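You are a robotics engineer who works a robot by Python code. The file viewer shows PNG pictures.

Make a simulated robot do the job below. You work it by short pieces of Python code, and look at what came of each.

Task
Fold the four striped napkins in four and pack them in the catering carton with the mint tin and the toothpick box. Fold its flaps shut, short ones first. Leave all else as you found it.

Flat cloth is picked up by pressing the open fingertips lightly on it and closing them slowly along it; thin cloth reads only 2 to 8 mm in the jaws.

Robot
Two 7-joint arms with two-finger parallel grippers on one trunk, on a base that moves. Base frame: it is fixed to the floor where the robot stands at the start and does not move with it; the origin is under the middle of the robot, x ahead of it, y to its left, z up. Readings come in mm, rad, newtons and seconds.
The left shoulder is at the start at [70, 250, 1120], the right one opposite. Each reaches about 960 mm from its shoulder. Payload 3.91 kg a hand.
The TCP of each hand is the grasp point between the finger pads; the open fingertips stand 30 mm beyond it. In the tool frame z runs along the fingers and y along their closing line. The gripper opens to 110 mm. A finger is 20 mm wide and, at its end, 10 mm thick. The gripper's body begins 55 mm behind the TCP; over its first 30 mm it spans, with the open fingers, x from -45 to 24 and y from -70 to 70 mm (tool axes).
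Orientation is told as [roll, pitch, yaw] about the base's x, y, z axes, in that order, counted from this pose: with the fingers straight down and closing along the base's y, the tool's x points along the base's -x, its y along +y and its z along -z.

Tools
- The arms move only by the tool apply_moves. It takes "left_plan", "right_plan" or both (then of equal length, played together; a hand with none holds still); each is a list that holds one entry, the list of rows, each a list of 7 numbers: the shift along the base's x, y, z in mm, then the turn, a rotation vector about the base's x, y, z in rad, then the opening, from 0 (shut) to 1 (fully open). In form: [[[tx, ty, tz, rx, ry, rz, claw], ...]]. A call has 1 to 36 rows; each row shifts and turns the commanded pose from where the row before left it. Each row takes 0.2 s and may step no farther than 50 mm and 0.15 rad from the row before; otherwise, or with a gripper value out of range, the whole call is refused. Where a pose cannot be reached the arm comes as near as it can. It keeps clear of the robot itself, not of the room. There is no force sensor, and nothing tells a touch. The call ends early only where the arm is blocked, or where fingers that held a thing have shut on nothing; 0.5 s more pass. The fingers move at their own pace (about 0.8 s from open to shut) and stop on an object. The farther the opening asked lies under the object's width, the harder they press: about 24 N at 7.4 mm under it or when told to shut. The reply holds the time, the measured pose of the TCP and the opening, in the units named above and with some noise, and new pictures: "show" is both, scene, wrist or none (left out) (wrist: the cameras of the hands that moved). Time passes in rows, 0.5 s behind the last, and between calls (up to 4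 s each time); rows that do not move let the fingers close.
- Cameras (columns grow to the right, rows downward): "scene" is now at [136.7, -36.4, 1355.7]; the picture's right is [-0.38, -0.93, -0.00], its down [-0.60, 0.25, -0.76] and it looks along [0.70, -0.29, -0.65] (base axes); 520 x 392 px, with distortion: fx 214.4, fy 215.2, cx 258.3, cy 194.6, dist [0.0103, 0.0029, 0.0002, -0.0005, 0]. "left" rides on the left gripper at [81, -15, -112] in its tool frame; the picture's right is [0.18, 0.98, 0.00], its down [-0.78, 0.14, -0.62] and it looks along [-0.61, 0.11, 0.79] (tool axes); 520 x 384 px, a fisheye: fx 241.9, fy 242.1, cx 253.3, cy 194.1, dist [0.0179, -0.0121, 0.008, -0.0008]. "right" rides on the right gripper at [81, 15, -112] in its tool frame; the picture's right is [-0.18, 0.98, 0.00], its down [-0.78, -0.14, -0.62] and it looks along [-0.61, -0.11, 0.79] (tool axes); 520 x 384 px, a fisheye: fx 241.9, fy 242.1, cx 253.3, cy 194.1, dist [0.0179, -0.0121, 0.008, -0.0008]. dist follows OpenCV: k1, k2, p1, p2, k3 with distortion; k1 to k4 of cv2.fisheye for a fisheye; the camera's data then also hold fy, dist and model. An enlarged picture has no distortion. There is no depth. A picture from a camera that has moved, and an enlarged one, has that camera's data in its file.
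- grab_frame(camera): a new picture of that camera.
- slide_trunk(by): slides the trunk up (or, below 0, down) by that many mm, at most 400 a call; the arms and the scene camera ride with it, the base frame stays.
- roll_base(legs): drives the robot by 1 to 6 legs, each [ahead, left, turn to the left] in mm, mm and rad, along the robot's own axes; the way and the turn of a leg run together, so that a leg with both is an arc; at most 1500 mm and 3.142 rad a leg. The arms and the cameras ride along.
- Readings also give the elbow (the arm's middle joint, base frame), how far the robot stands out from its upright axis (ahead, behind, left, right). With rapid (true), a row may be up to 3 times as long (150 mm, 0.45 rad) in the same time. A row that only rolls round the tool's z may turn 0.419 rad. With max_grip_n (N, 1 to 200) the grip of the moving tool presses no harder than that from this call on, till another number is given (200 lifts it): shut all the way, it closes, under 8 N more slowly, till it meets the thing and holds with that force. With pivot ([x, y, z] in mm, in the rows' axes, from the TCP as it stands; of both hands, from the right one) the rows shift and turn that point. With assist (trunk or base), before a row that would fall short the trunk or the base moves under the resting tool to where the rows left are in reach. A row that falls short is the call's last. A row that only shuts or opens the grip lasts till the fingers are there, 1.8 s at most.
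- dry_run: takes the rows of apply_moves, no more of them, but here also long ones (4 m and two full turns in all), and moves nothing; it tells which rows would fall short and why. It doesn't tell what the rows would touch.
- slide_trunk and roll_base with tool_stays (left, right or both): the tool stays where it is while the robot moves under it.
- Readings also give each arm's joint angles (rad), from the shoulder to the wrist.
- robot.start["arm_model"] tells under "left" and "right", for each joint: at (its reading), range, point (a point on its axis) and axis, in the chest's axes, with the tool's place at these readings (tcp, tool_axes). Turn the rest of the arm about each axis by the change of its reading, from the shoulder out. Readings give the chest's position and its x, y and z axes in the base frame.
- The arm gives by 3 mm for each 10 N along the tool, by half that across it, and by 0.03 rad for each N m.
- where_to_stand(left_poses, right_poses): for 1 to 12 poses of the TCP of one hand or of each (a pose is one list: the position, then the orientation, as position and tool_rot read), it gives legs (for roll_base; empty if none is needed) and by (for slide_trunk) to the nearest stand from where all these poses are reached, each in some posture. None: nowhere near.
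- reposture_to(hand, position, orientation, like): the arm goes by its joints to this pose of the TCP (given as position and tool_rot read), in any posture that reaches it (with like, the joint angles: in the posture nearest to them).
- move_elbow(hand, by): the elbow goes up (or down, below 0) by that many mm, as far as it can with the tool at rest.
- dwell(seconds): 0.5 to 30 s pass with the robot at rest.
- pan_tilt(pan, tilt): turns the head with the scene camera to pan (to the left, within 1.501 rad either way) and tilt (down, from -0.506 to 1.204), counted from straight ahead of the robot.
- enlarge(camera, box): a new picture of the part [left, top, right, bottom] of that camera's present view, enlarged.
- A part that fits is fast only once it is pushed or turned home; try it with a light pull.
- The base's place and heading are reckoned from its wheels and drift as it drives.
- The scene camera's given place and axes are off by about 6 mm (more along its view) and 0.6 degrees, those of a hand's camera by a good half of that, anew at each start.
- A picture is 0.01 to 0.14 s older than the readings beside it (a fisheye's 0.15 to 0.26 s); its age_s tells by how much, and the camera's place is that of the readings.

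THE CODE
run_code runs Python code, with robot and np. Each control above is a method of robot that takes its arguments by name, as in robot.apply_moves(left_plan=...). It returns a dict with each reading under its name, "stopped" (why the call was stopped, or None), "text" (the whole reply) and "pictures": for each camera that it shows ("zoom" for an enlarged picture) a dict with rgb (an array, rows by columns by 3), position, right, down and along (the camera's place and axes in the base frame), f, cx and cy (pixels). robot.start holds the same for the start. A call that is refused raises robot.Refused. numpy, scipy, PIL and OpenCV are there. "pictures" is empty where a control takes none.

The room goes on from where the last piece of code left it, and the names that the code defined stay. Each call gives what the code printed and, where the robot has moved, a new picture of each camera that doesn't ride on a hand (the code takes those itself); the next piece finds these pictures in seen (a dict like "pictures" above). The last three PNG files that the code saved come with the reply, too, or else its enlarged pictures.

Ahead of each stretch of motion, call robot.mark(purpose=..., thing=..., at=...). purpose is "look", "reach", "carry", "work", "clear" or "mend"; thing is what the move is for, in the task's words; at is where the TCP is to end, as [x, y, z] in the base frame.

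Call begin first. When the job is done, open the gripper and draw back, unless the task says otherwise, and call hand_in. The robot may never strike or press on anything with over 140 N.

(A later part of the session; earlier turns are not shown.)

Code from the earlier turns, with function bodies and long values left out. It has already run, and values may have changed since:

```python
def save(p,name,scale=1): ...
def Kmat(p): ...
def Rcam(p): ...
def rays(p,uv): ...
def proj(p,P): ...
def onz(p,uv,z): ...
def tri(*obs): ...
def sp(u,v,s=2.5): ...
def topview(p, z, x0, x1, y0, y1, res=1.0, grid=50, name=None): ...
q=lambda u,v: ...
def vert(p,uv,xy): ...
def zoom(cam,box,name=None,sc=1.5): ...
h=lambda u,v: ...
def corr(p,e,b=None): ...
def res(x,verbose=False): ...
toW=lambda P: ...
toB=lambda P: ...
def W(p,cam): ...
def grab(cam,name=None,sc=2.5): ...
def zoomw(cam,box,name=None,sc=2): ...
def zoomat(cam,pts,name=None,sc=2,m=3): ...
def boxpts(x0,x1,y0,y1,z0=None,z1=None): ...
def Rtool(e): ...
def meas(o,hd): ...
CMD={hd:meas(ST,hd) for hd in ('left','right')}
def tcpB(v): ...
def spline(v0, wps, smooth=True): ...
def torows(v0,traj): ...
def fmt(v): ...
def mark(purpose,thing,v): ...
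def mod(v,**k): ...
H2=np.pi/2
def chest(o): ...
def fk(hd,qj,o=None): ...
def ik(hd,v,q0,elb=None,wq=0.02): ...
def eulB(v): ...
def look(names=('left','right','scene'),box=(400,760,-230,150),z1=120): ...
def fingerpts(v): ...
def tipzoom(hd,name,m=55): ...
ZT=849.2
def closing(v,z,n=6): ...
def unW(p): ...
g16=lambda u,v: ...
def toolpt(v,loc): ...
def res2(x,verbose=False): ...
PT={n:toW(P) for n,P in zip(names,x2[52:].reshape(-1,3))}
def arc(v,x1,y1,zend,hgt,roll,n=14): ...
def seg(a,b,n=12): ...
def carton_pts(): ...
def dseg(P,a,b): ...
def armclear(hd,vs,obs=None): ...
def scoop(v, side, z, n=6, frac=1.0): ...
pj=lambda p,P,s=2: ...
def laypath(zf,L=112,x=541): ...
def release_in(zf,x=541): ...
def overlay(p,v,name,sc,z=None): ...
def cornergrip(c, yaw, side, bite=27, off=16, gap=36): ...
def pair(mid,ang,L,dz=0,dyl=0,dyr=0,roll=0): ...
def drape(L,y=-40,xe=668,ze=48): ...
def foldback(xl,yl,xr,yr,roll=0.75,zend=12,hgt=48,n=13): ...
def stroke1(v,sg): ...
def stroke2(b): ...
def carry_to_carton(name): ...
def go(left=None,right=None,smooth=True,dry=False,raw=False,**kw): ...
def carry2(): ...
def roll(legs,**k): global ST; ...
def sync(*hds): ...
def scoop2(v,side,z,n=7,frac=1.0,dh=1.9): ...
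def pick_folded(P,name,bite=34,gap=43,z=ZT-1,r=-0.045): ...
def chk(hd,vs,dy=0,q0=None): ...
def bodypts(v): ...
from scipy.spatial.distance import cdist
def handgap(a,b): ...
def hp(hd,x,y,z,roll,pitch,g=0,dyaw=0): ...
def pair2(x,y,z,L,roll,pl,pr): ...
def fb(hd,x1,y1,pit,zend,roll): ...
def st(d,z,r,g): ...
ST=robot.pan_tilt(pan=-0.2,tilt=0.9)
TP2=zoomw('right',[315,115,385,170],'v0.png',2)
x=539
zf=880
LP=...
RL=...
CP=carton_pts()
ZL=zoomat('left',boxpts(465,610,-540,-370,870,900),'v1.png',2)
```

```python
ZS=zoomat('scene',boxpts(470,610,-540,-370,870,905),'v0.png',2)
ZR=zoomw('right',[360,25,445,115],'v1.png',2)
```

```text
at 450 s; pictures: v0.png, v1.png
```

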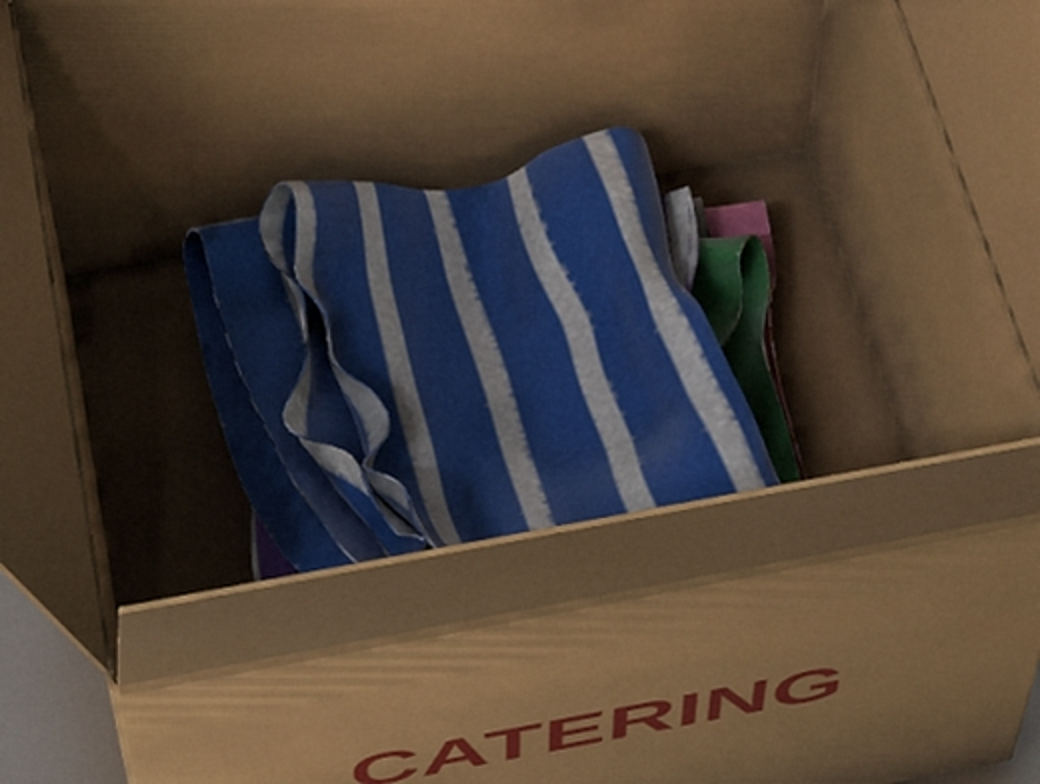

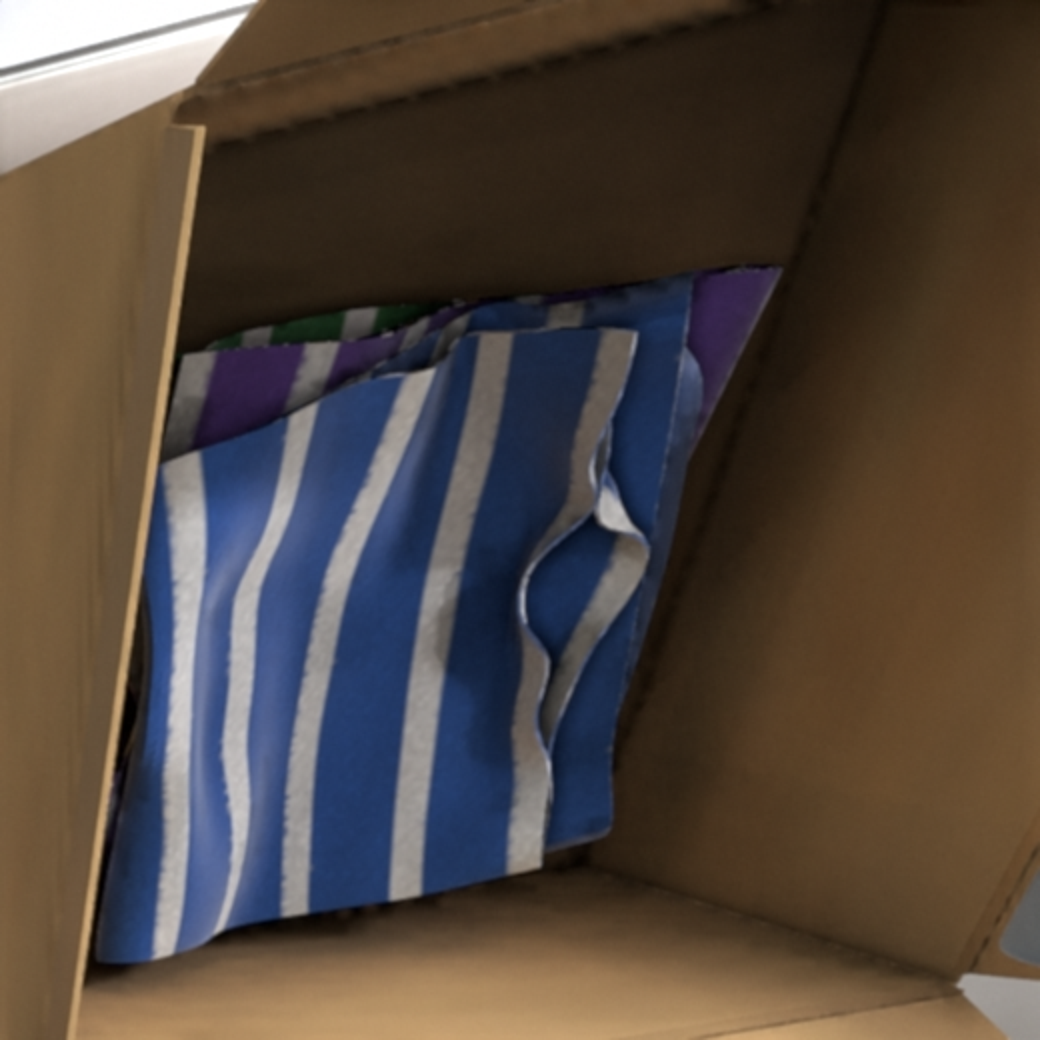

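```python
for k,(a,b) in dict(n1=((280,321),(181,457)),n2=((401,325),(305,406)),n3=((515,337),(420,371)),n4=((588,332),(495,334)),nT=((660,385),(637,331)),f1=((286,854),(165,957)),f2=((368,853),(222,930)),f3=((444,865),(294,915)),f4=((517,884),(405,897)),f5=((605,898),(542,866)),fB=((694,892),(610,830)),kink=((608,620),(523,590)),k3=((713,635),(650,548)),c2=((755,350),(693,280))).items():
    print(k,tri((ZL,h(*a)),(ZR,h(*b))))
```

```text
n1 (array([ 491.6, -505.7,  884.7]), [0.4, 0.4])
n2 (array([ 487.2, -480.7,  885.5]), [0.7, 0.7])
n3 (array([ 485.1, -457. ,  885.2]), [0.5, 0.5])
n4 (array([ 481.5, -442.4,  884.4]), [0.5, 0.5])
nT (array([ 485.6, -427.4,  905.5]), [1.1, 1.1])
f1 (array([ 603.8, -490.4,  890.2]), [0.4, 0.4])
f2 (array([ 603.5, -470.1,  879. ]), [0.7, 0.7])
f3 (array([ 603.7, -449.7,  876.5]), [0.6, 0.6])
f4 (array([ 598.7, -430.8,  891.3]), [0.7, 0.7])
f5 (array([ 590.9, -410.5,  907.8]), [0.7, 0.7])
fB (array([ 589.2, -387.3,  896.2]), [1.0, 1.0])
kink (array([ 531.9, -424.7,  891.9]), [1.5, 1.5])
k3 (array([ 528.6, -401.4,  895.7]), [2.4, 2.4])
c2 (array([ 478.6, -408.9,  891.3]), [0.2, 0.2])
at 450 s; pictures: none, as the robot has not moved
```

```python
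ZD=zoomat('scene',boxpts(640,840,-740,-560,ZT,ZT+80),'v0.png',2)
ZDl=zoomw('left',[75,125,175,215],'v1.png',2)
ZDr=zoomw('right',[280,110,440,220],'v2.png',2)
```

```text
at 450 s; pictures: v0.png, v1.png, v2.png
```

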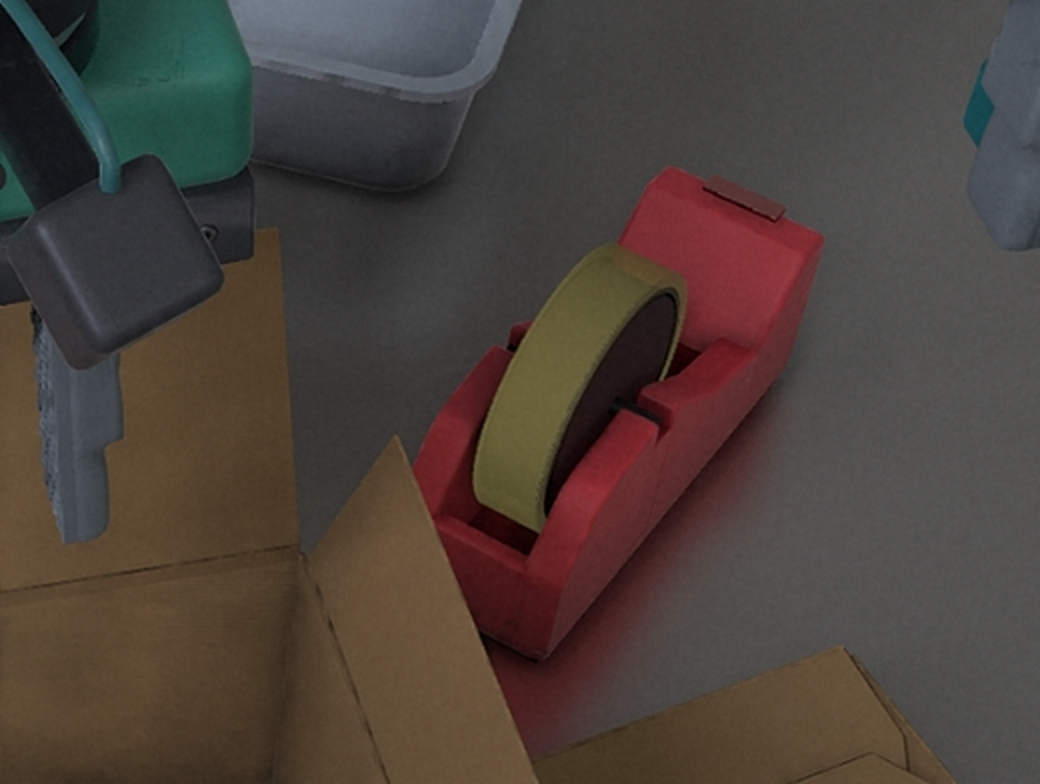

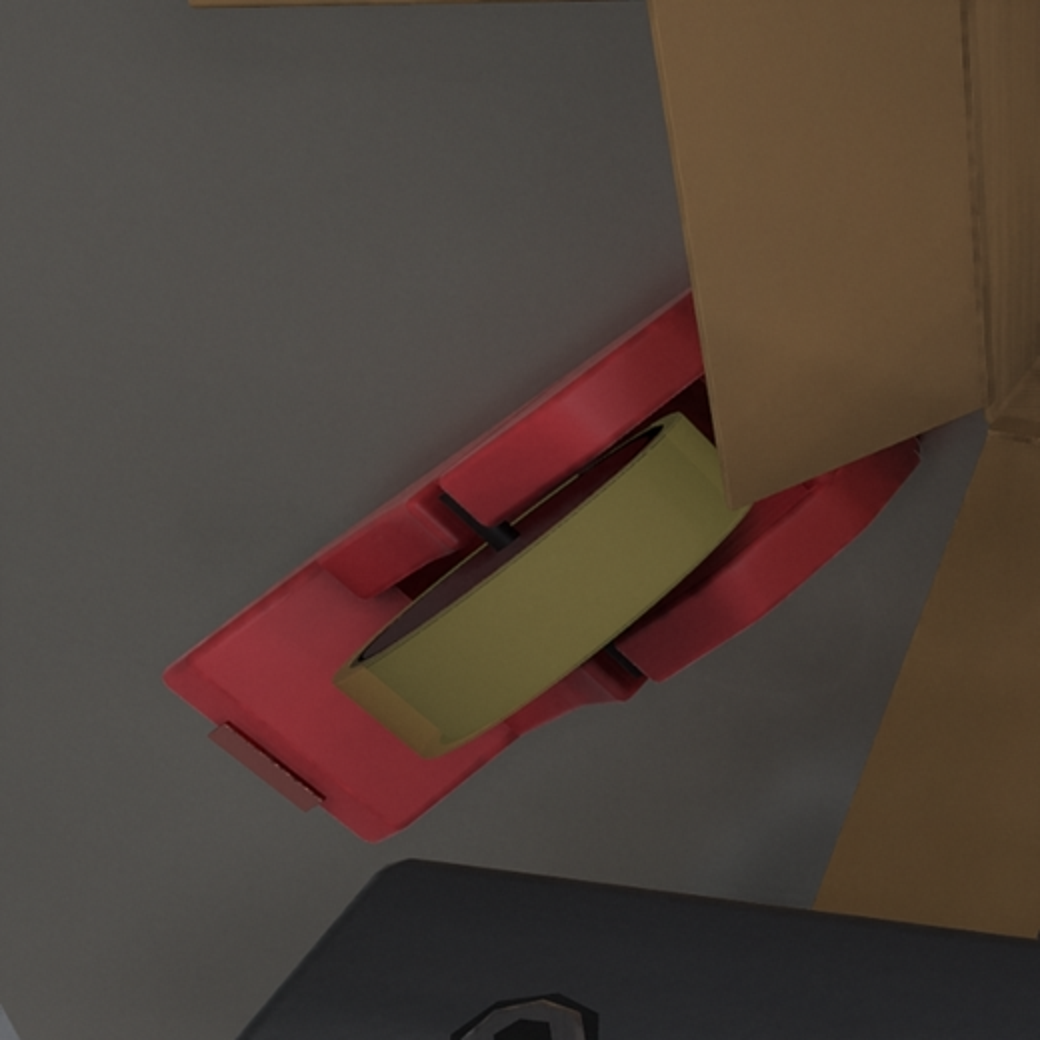

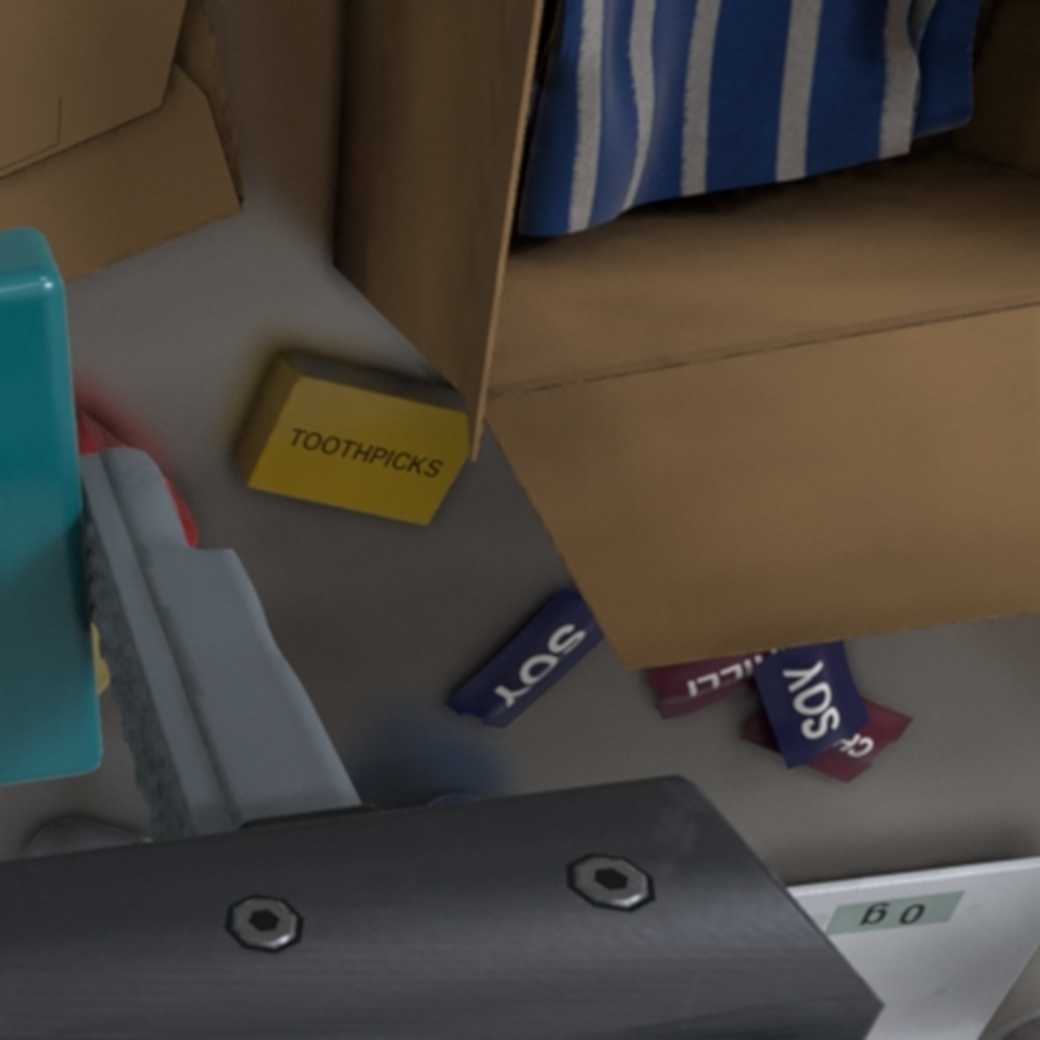

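```python
DP={}
for k,(a,b) in dict(farL=((668,166),(373,841)),farR=((823,238),(164,678)),axR=((660,420),(443,495)),axL=((508,346),(643,676)),tapeL=((612,243),(430,757)),tapeR=((684,278),(335,682))).items():
    DP[k],e=tri((ZD,h(*a)),(ZDl,h(*b))); print(k,DP[k],e)
print('base',onz(ZD,[h(540,660),h(480,632),h(775,385)],ZT), onz(ZD,[h(438,518),h(527,557)],ZT+35), onz(ZDl,[h(920,450)],ZT+35))
print('tape top',onz(ZD,[h(530,335)],940),onz(ZDl,[h(620,635)],940))
print('sachet',onz(ZDr,[h(447,703),h(565,590),h(500,726)],ZT+2),'smallbox',onz(ZDr,[h(243,208)],ZT))
print('wall',onz(ZDr,[h(333,262)],ZT))
```

```text
farL [ 793.  -724.2  915.3] [0.9, 0.9]
farR [ 754.1 -762.3  912.8] [0.7, 0.7]
axR [ 687.8 -684.9  914.1] [0.3, 0.3]
axL [ 723.7 -648.5  917.3] [0.2, 0.2]
tapeL [ 732.9 -680.   944.5] [0.7, 0.7]
tapeR [ 721.1 -699.5  938.6] [0.1, 0.1]
base [[ 655.5 -647.3  849.2]
 [ 669.8 -632.5  849.2]
 [ 753.6 -760.2  849.2]] [[ 688.5 -620.1  884.2]
 [ 668.1 -641.9  884.2]] [[ 674.1 -597.8  884.2]]
tape top [[ 705.6 -646.3  940. ]] [[ 694.2 -636.8  940. ]]
sachet [[ 825.1 -488.3  851.2]
 [ 770.7 -446.8  851.2]
 [ 843.5 -462.3  851.2]] smallbox [[ 590.8 -584.   849.2]]
wall [[ 614.8 -552.3  849.2]]
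at 450 s; pictures: none, as the robot has not moved
```

```python
def carton_faces():
    P=PT; F=[]
    def quad(a,b,c,d,n=16,m=10):
        a,b,c,d=map(np.array,(a,b,c,d))
        for s in np.linspace(0,1,n):
            for t in np.linspace(0,1,m): F.append((a*(1-s)+b*s)*(1-t)+(d*(1-s)+c*s)*t)
    A,B,C,D=[436,-354,965],[613,-353,965],[437,-552,965],[614,-552,965]
    quad(A,B,[605,-336,1012],[442,-336,1012],30,10); quad(C,D,[606,-569,1012],[443,-570,1012],30,10)
    quad(A,C,[405,-548,1051],[404,-360,1051],34,16); quad(B,D,[648,-546,1050],[646,-359,1050],34,16)
    for a,b in ((A,B),(B,D),(D,C),(C,A)): quad(a,b,[b[0],b[1],ZT],[a[0],a[1],ZT],34,20)
    return np.array(F)
CF=carton_faces()
def campts(v,hd):
    s=15 if hd=='right' else -15
    return np.array(v[:3])+np.array([[81+a,s+b,-142+c] for a in (-15,24) for b in (-20,20) for c in (-25,15)])@Rtool(v[3:6]).T
def clr(v,hd): return float(cdist(bodypts(np.array(v)),CF).min().round()),float(cdist(campts(v,hd),CF).min().round())
x=540
TR=[(4,[542,-560,1110,0,0,0,40]),(3,[x,-462,1050,0.03,0.03,0,40]),(4,[x,-447,925,0.1,0.04,0,40]),(2,[x,-440,897,0.16,0.04,0,40]),(3,[x,-418,886,0.23,0.04,0,40])]
TL=[(5,[530,-300,1095,0,0,-0.6,40]),(7,[525,-215,1075,0,0,-H2,50])]
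print([clr(w,'right') for n,w in TR])
A=spline(CMD['left'],TL+[(4,TL[-1][1])],True); B=spline(CMD['right'],TR,True); print([float(handgap(a,b)) for a,b in zip(A,B)])
armclear('right',[w for n,w in TR])
c=np.array([0.92,-0.392]); ax=np.array([0.392,0.92]); bc=np.array([679.7,-543.4])
gP=np.r_[bc+ax*8+c*20,ZT+6,0.07,0,1.167,92]; print(fmt(gP),clr(gP,'right'),[clr(mod(gP,dz=d),'right') for d in (30,60,100,140)])
```

```text
[(157.0, 189.0), (101.0, 133.0), (32.0, 35.0), (24.0, 25.0), (17.0, 20.0)]
[100.4, 89.7, 78.9, 71.7, 57.8, 41.1, 49.8, 76.8, 107.2, 135.3, 153.5, 160.3, 165.2, 165.8, 164.1, 161.9]
[542.0 -560.0 1110.0 | 0.000 0.000 0.000 | 40.0] q [1.22, 0.75, -1.09, 1.93, 1.4, -1.87, 1.09] err 0.0 elbow [ 360. -865. 1223.] axis dist fore 279 upper 339 wrist 184
[540.0 -462.0 1050.0 | 0.030 0.030 0.000 | 40.0] q [1.15, 0.55, -1.18, 1.85, 1.31, -1.8, 1.2] err 0.0 elbow [ 396. -796. 1185.] axis dist fore 207 upper 275 wrist 140
[540.0 -447.0 925.0 | 0.100 0.040 0.000 | 40.0] q [0.98, 0.54, -1.26, 1.75, 1.16, -1.57, 1.11] err 0.0 elbow [ 369. -792. 1129.] axis dist fore 123 upper 254 wrist 83
[540.0 -440.0 897.0 | 0.160 0.040 0.000 | 40.0] q [0.93, 0.54, -1.26, 1.71, 1.14, -1.48, 1.08] err 0.0 elbow [ 358. -793. 1114.] axis dist fore 103 upper 253 wrist 72
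[540.0 -418.0 886.0 | 0.230 0.040 0.000 | 40.0] q [0.9, 0.52, -1.24, 1.69, 1.14, -1.41, 1.06] err 0.0 elbow [ 355. -784. 1103.] axis dist fore 90 upper 244 wrist 70
[701.2 -543.9 855.2 | 0.070 0.000 1.167 | 92.0] (6.0, 50.0) [(2.0, 49.0), (2.0, 48.0), (1.0, 59.0), (34.0, 89.0)]
at 450 s; pictures: none, as the robot has not moved
```

```python
mark('carry','mint tin',TR[-1][1])
go(left=TL,right=[(5,TR[0][1])]+TR[1:3])
armclear('right',[w for n,w in TR[3:]])
p=grab('right','v0.png',2)
```

```text
left cmd [525.0 -215.0 1075.0 | 0.000 0.000 -1.571 | 50.0] meas [525.1 -216.3 1076.2 | -0.007 -0.000 -1.570 | 50.2]
right cmd [540.0 -447.0 925.0 | 0.100 0.040 0.000 | 40.0] meas [539.5 -446.6 928.1 | 0.096 0.040 0.008 | 49.6]
[540.0 -440.0 897.0 | 0.160 0.040 0.000 | 40.0] q [1.0, 0.56, -1.36, 1.71, 1.2, -1.41, 1.1] err 0.0 elbow [ 369. -798. 1138.] axis dist fore 109 upper 262 wrist 72
[540.0 -418.0 886.0 | 0.230 0.040 0.000 | 40.0] q [0.97, 0.54, -1.35, 1.69, 1.2, -1.34, 1.09] err 0.0 elbow [ 367. -790. 1126.] axis dist fore 97 upper 252 wrist 70
at 454 s; pictures: scene, v0.png
```

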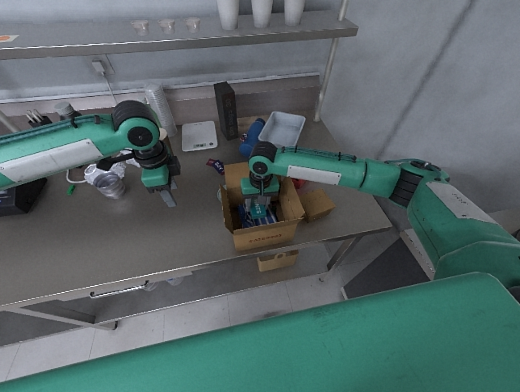

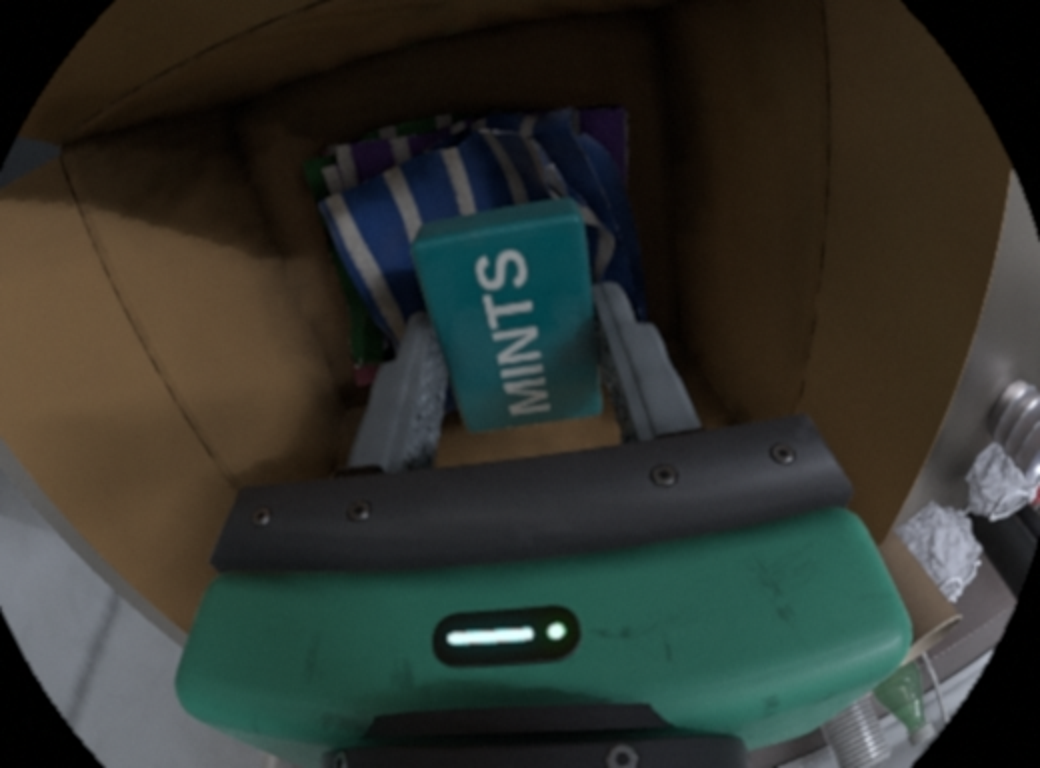

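```python
W_=[(2,[x,-458,903,0.08,0.04,0,40]),(2,[x,-448,891,0.13,0.04,0,40]),(4,[x,-419,884,0.22,0.04,0,40])]
print([clr(w,'right') for n,w in W_])
go(right=W_)
p=grab('right','v0.png',2)
ZS=zoomat('scene',boxpts(470,610,-540,-370,870,905),'v1.png',2)
```

```text
[(16.0, 27.0), (18.0, 23.0), (15.0, 19.0)]
right cmd [540.0 -419.0 884.0 | 0.220 0.040 0.000 | 40.0] meas [540.0 -419.0 887.8 | 0.214 0.040 0.004 | 49.6]
at 456 s; pictures: scene, v0.png, v1.png
```

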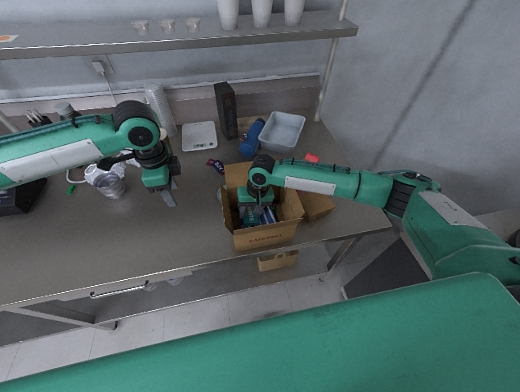

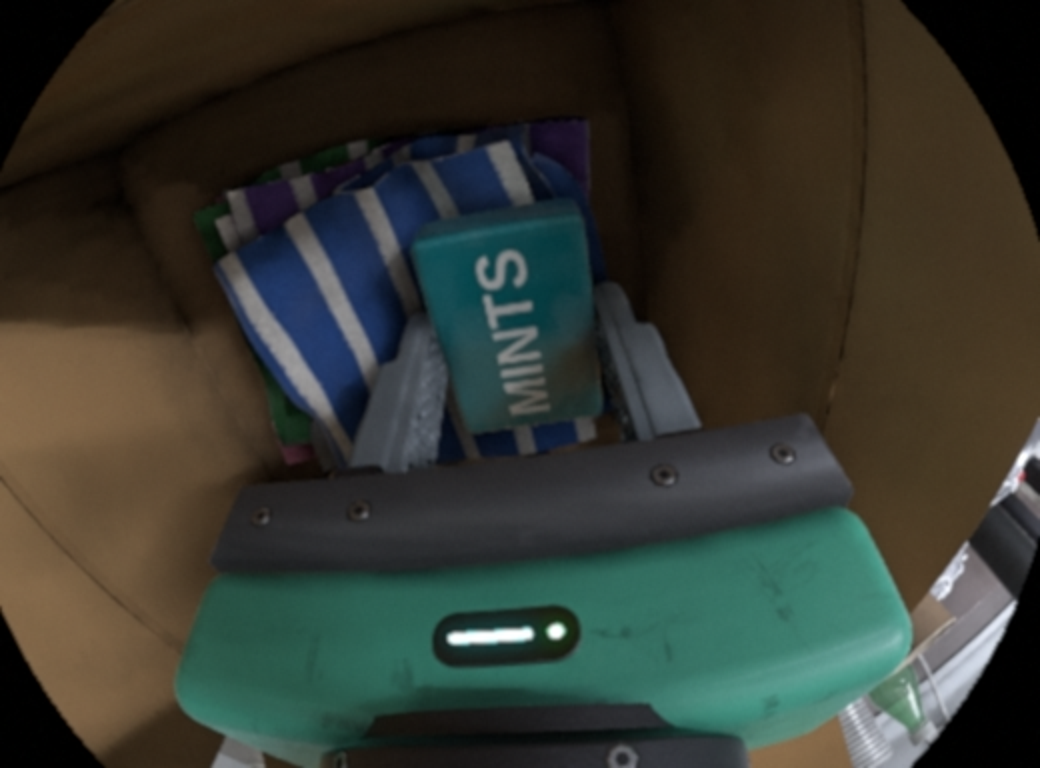

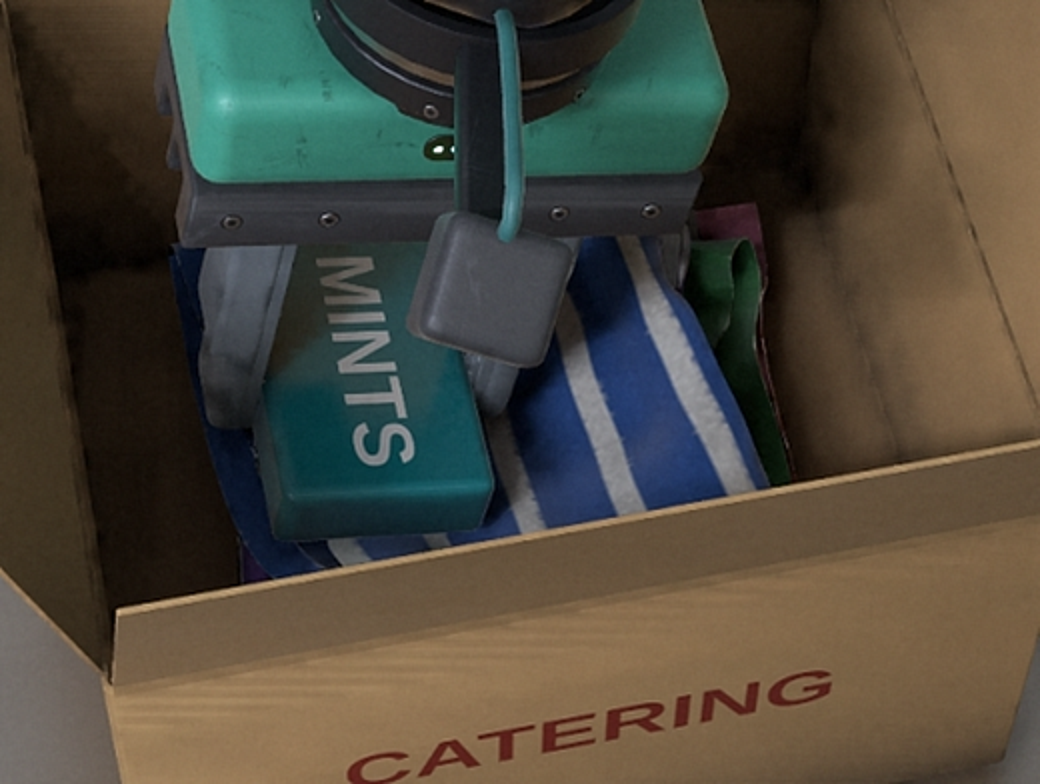

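```python
def fingpts(v):
    g=v[6]/2; P=[[a,s*(g+b),z] for s in (-1,1) for a in (-10,10) for z in np.arange(0,-86,-10) for b in (0,10 if z>-25 else 20)]
    return np.array(v[:3])+np.array(P)@Rtool(v[3:6]).T
def clr3(v,hd): return clr(v,hd)+(float(cdist(fingpts(np.array(v)),CF).min().round()),)
gP=np.r_[bc+ax*8+c*21,ZT+6,0.11,0,1.167,94]
hv=mod(gP,dx=28,dy=-10,z=ZT+75)
W_=[(2,[x,-419,884,0.22,0.04,0,61]),(3,[x,-424,935,0.18,0.04,0,61]),(3,[548,-455,1045,0.08,0.02,0.1,70]),(4,[635,-555,1088,0.05,0,0.55,85]),(4,[735,-565,1020,0.1,0,1.0,94]),(4,hv)]
B=spline(CMD['right'],W_,True); print([clr3(b,'right') for b in B]); print(clr3(gP,'right'))
chk('right',[w for n,w in W_[2:]]+[gP]); go(right=W_+[(3,gP)],dry=True)
```

```text
[(15.0, 19.0, 28.0), (15.0, 19.0, 23.0), (18.0, 22.0, 23.0), (25.0, 29.0, 24.0), (34.0, 38.0, 28.0), (50.0, 60.0, 37.0), (65.0, 100.0, 60.0), (86.0, 130.0, 75.0), (95.0, 149.0, 64.0), (107.0, 169.0, 48.0), (118.0, 189.0, 44.0), (123.0, 184.0, 48.0), (117.0, 172.0, 34.0), (103.0, 151.0, 18.0), (84.0, 135.0, 26.0), (65.0, 122.0, 29.0), (42.0, 106.0, 28.0), (19.0, 88.0, 29.0), (16.0, 76.0, 33.0), (17.0, 71.0, 38.0)]
(10.0, 56.0, 26.0)
right [548.0 -455.0 1045.0 | 0.080 0.020 0.100 | 70.0] [1.23, 0.58, -1.29, 1.83, 1.37, -1.66, 1.1] err 0.0 elbow [ 400. -805. 1212.]
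right [635.0 -555.0 1088.0 | 0.050 0.000 0.550 | 85.0] [1.34, 0.67, -1.26, 1.59, 1.44, -1.72, 0.33] err 0.0 elbow [ 392. -833. 1252.]
right [735.0 -565.0 1020.0 | 0.100 0.000 1.000 | 94.0] [1.33, 0.46, -1.32, 1.05, 1.41, -1.63, -0.43] err 0.0 elbow [ 431. -760. 1239.]
right [730.2 -554.3 924.2 | 0.110 0.000 1.167 | 94.0] [1.23, 0.39, -1.37, 0.95, 1.37, -1.5, -0.63] err 0.0 elbow [ 429. -736. 1198.]
right [702.2 -544.3 855.2 | 0.110 0.000 1.167 | 94.0] [1.13, 0.39, -1.4, 0.98, 1.33, -1.4, -0.6] err 0.0 elbow [ 415. -737. 1164.]
right n 23 max step 45.3 0.132
every row is in reach
at 456 s; pictures: scene
```

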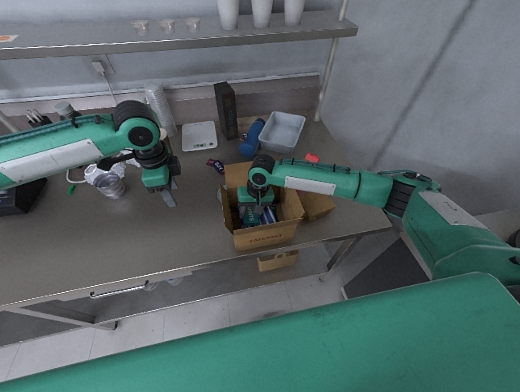

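```python
mark('clear','mint tin',W_[2][1])
go(right=W_[:3])
p=grab('right','v0.png',2)
mark('reach','toothpick box',gP)
W2=[(4,[640,-560,1092,0.05,0,0.55,85]),(4,[740,-568,1024,0.1,0,1.0,94]),(4,hv)]
go(right=W2)
armclear('right',[hv,gP])
p=grab('right'); overlay(p,gP,'v1.png',2,ZT+8)
ps=zoomat('scene',boxpts(420,760,-640,-340,ZT+50,ZT+220),'v2.png',2)
```

```text
right cmd [548.0 -455.0 1045.0 | 0.080 0.020 0.100 | 70.0] meas [548.0 -455.6 1048.2 | 0.077 0.025 0.107 | 69.7]
right cmd [730.2 -554.3 924.2 | 0.110 0.000 1.167 | 94.0] meas [730.7 -554.9 927.1 | 0.106 0.005 1.169 | 94.4]
[730.2 -554.3 924.2 | 0.110 0.000 1.167 | 94.0] q [1.23, 0.39, -1.36, 0.95, 1.36, -1.51, -0.63] err 0.0 elbow [ 429. -736. 1197.] axis dist fore 122 upper 237 wrist 85
[702.2 -544.3 855.2 | 0.110 0.000 1.167 | 94.0] q [1.13, 0.4, -1.39, 0.98, 1.32, -1.41, -0.6] err 0.0 elbow [ 415. -737. 1162.] axis dist fore 55 upper 219 wrist 64
at 461 s; pictures: scene, v0.png, v1.png, v2.png
```

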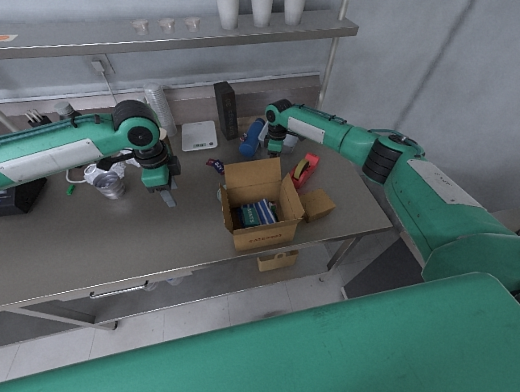

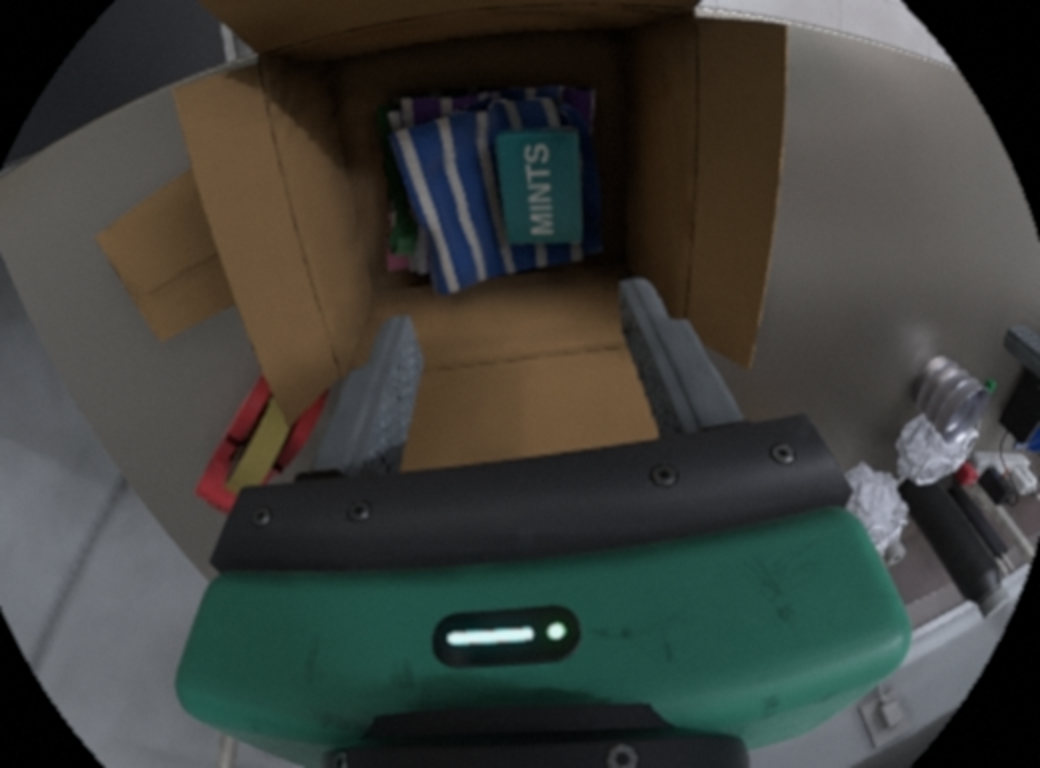

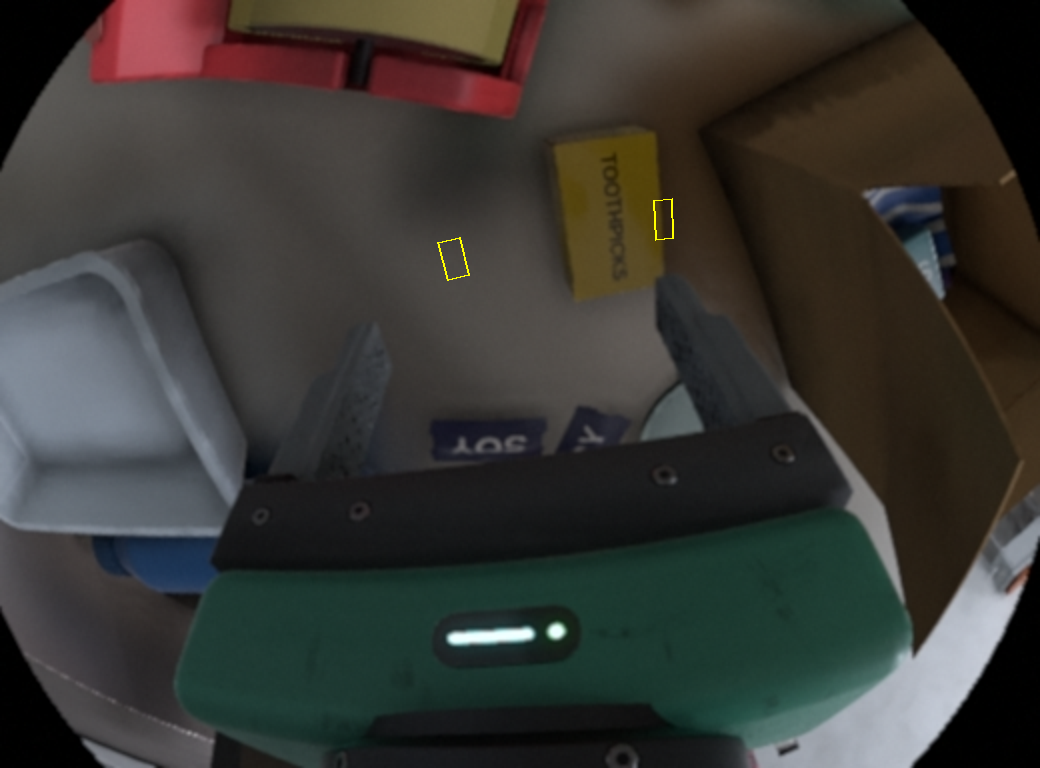

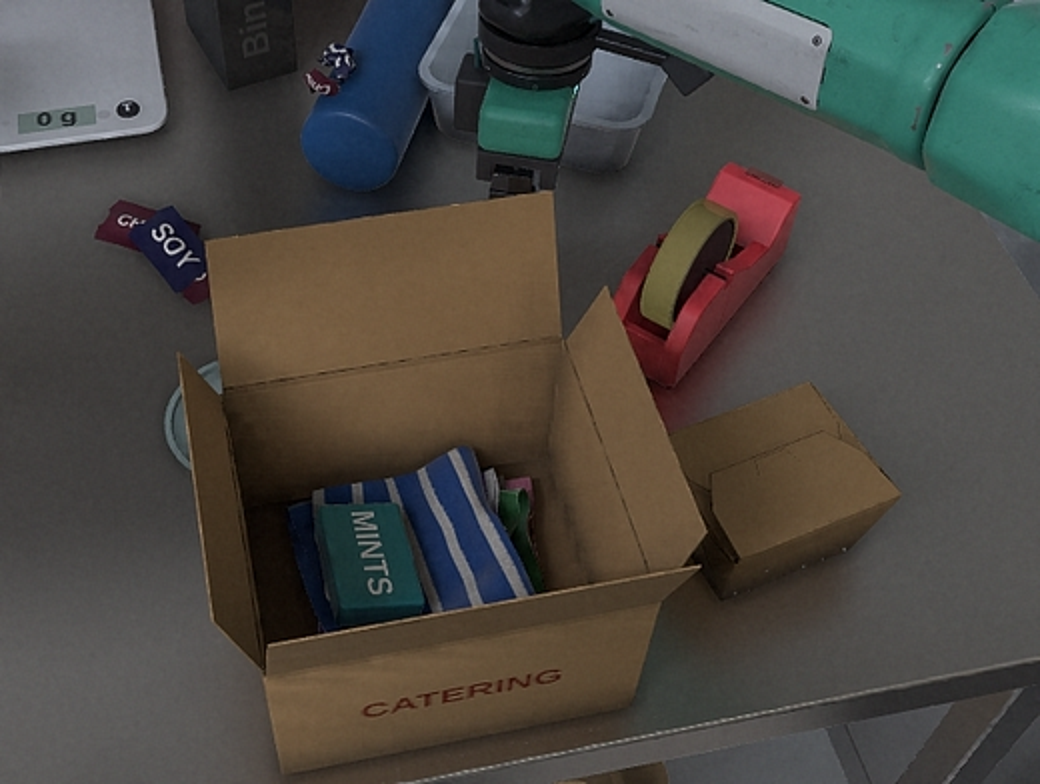

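```python
TB=onz(p,[h(554,146),h(655,131),h(664,286),h(576,301)],ZT+23); print(TB,TB.mean(0)); print(onz(p,[h(548,138),h(645,126)],ZT))
print(tri((p,h(554,146)),(TP2,h(188,658))),tri((p,h(655,131)),(TP2,h(312,383))),tri((p,h(576,301)),(TP2,h(628,754))))
print('wall',onz(p,[h(700,132)],ZT),'flap corner',tri((p,h(1021,460)),(ps,h(553,191))))
PT['fFr']=np.array([648,-546,1050.]); PT['fRf']=np.array([606,-569,1012.])
for pt,r in ((0,0.11),(-0.1,0.11),(-0.18,0.11),(-0.18,0.15)):
    v=mod(gP,p=pt,r=r); armclear('right',[v]); cam=campts(v,'right'); print(clr3(v,'right'),'cam low',cam[:,2].min().round(),cam.mean(0).round(),fingpts(v)[:,2].min().round(1))
```

```text
[[ 683.9 -586.6  872.2]
 [ 643.  -569.9  872.2]
 [ 672.  -500.6  872.2]
 [ 712.6 -518.9  872.2]] [ 677.9 -544.   872.2]
[[ 682.2 -585.9  849.2]
 [ 639.6 -567.2  849.2]]
(array([ 684.1, -586.9,  875.2]), [0.3, 0.3]) (array([ 643.6, -570.2,  874.1]), [0.3, 0.3]) (array([ 712.6, -519.6,  875.1]), [0.8, 0.8])
wall [[ 615.3 -551.1  849.2]] flap corner (array([ 648.6, -548.2, 1048.9]), [1.4, 1.4])
[702.2 -544.3 855.2 | 0.110 0.000 1.167 | 94.0] q [1.13, 0.4, -1.39, 0.98, 1.32, -1.41, -0.6] err 0.0 elbow [ 415. -737. 1163.] axis dist fore 59 upper 219 wrist 74
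(10.0, 56.0, 26.0) cam low 981.0 [ 670. -623. 1003.] 848.9
[702.2 -544.3 855.2 | 0.110 -0.100 1.167 | 94.0] q [1.1, 0.44, -1.35, 1.03, 1.35, -1.34, -0.63] err 0.0 elbow [ 404. -756. 1157.] axis dist fore 67 upper 231 wrist 70
(8.0, 65.0, 25.0) cam low 970.0 [ 664. -637.  994.] 848.0
[702.2 -544.3 855.2 | 0.110 -0.180 1.167 | 94.0] q [1.07, 0.48, -1.32, 1.07, 1.38, -1.29, -0.66] err 0.0 elbow [ 395. -769. 1151.] axis dist fore 73 upper 240 wrist 71
(8.0, 70.0, 24.0) cam low 960.0 [ 660. -646.  985.] 847.3
[702.2 -544.3 855.2 | 0.150 -0.180 1.167 | 94.0] q [1.08, 0.46, -1.3, 1.02, 1.41, -1.32, -0.69] err 0.0 elbow [ 398. -763. 1151.] axis dist fore 79 upper 234 wrist 79
(12.0, 75.0, 25.0) cam low 959.0 [ 665. -649.  985.] 845.0
at 461 s; pictures: none, as the robot has not moved
```

```python
bc=np.array([678,-544.2])
gP=np.r_[bc+ax*6+c*20,857.5,0.15,-0.12,1.167,94]
W_=[(3,mod(gP,dx=8,dy=-3,z=886)),(2,mod(gP,z=870)),(2,gP)]
B=spline(CMD['right'],W_,True); print([clr3(b,'right') for b in B]); print(fingpts(gP)[:,2].min()); armclear('right',[gP])
go(right=W_)
p=grab('right','v0.png',2)
ps=zoomat('scene',boxpts(560,760,-680,-480,ZT+100,ZT+260),'v1.png',2)
```

```text
[(15.0, 72.0, 35.0), (10.0, 75.0, 32.0), (8.0, 73.0, 29.0), (6.0, 69.0, 25.0), (7.0, 68.0, 22.0), (9.0, 69.0, 23.0), (11.0, 70.0, 22.0)]
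847.846160225708
[698.8 -546.5 857.5 | 0.150 -0.120 1.167 | 94.0] q [1.09, 0.45, -1.33, 1.02, 1.39, -1.36, -0.66] err 0.0 elbow [ 403. -758. 1156.] axis dist fore 74 upper 233 wrist 75
right cmd [698.8 -546.5 857.5 | 0.150 -0.120 1.167 | 94.0] meas [699.2 -546.6 860.6 | 0.143 -0.120 1.175 | 94.4]
at 463 s; pictures: scene, v0.png, v1.png
```

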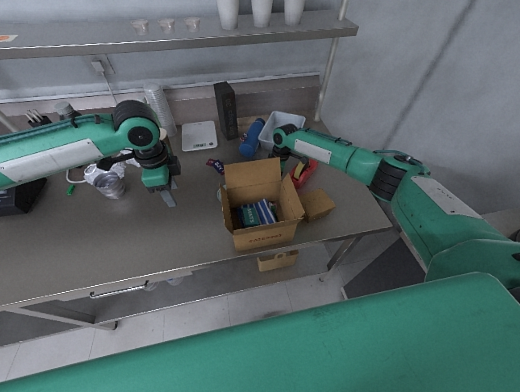

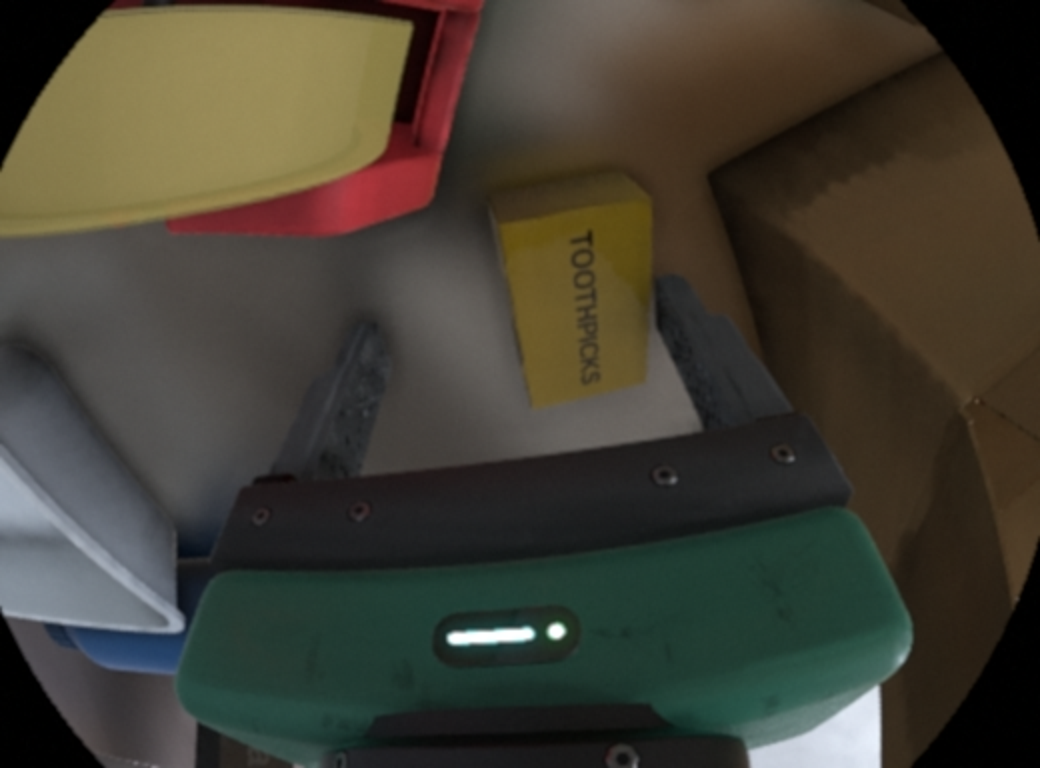

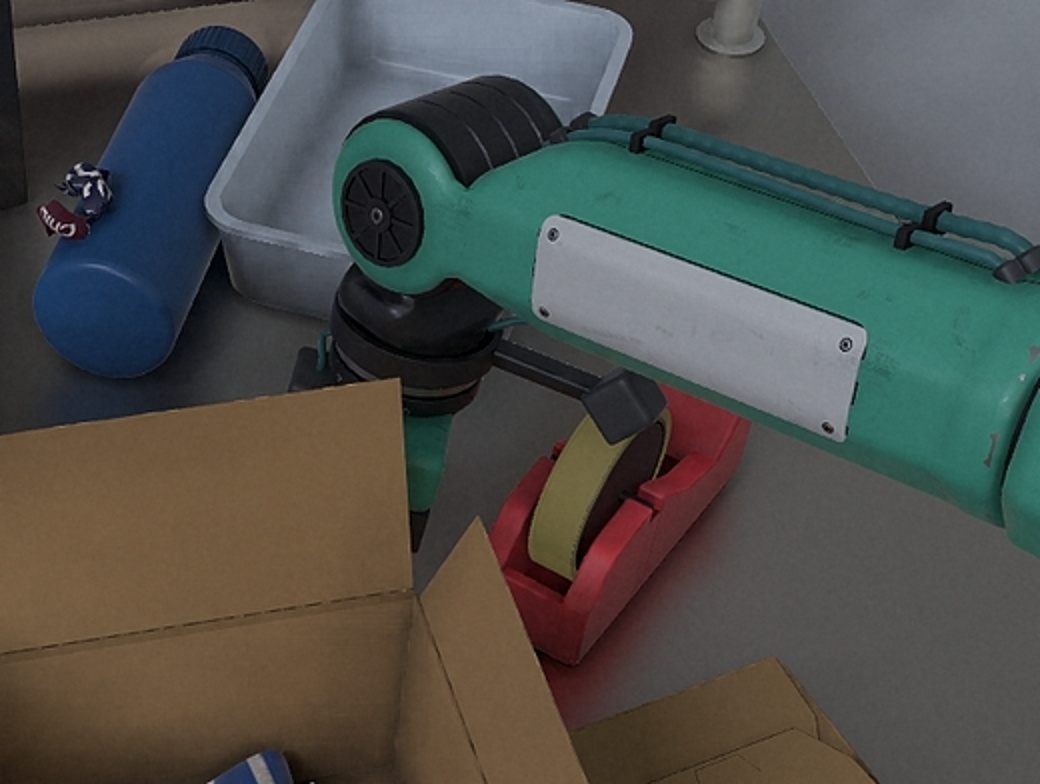

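```python
S=np.array([mod(gP,g=g,dz=-3*(94-max(g,46))/48) for g in (85,76,67,58,51,46,41,36,36)])
go(right=S,raw=True,max_grip_n=8)
p=grab('right','v0.png',2)
tipzoom('right','v1.png',85)
```

```text
right cmd [698.8 -546.5 854.5 | 0.150 -0.120 1.167 | 36.0] meas [699.1 -546.7 857.7 | 0.145 -0.117 1.174 | 46.2]
at 467 s; pictures: scene, v0.png, v1.png
```

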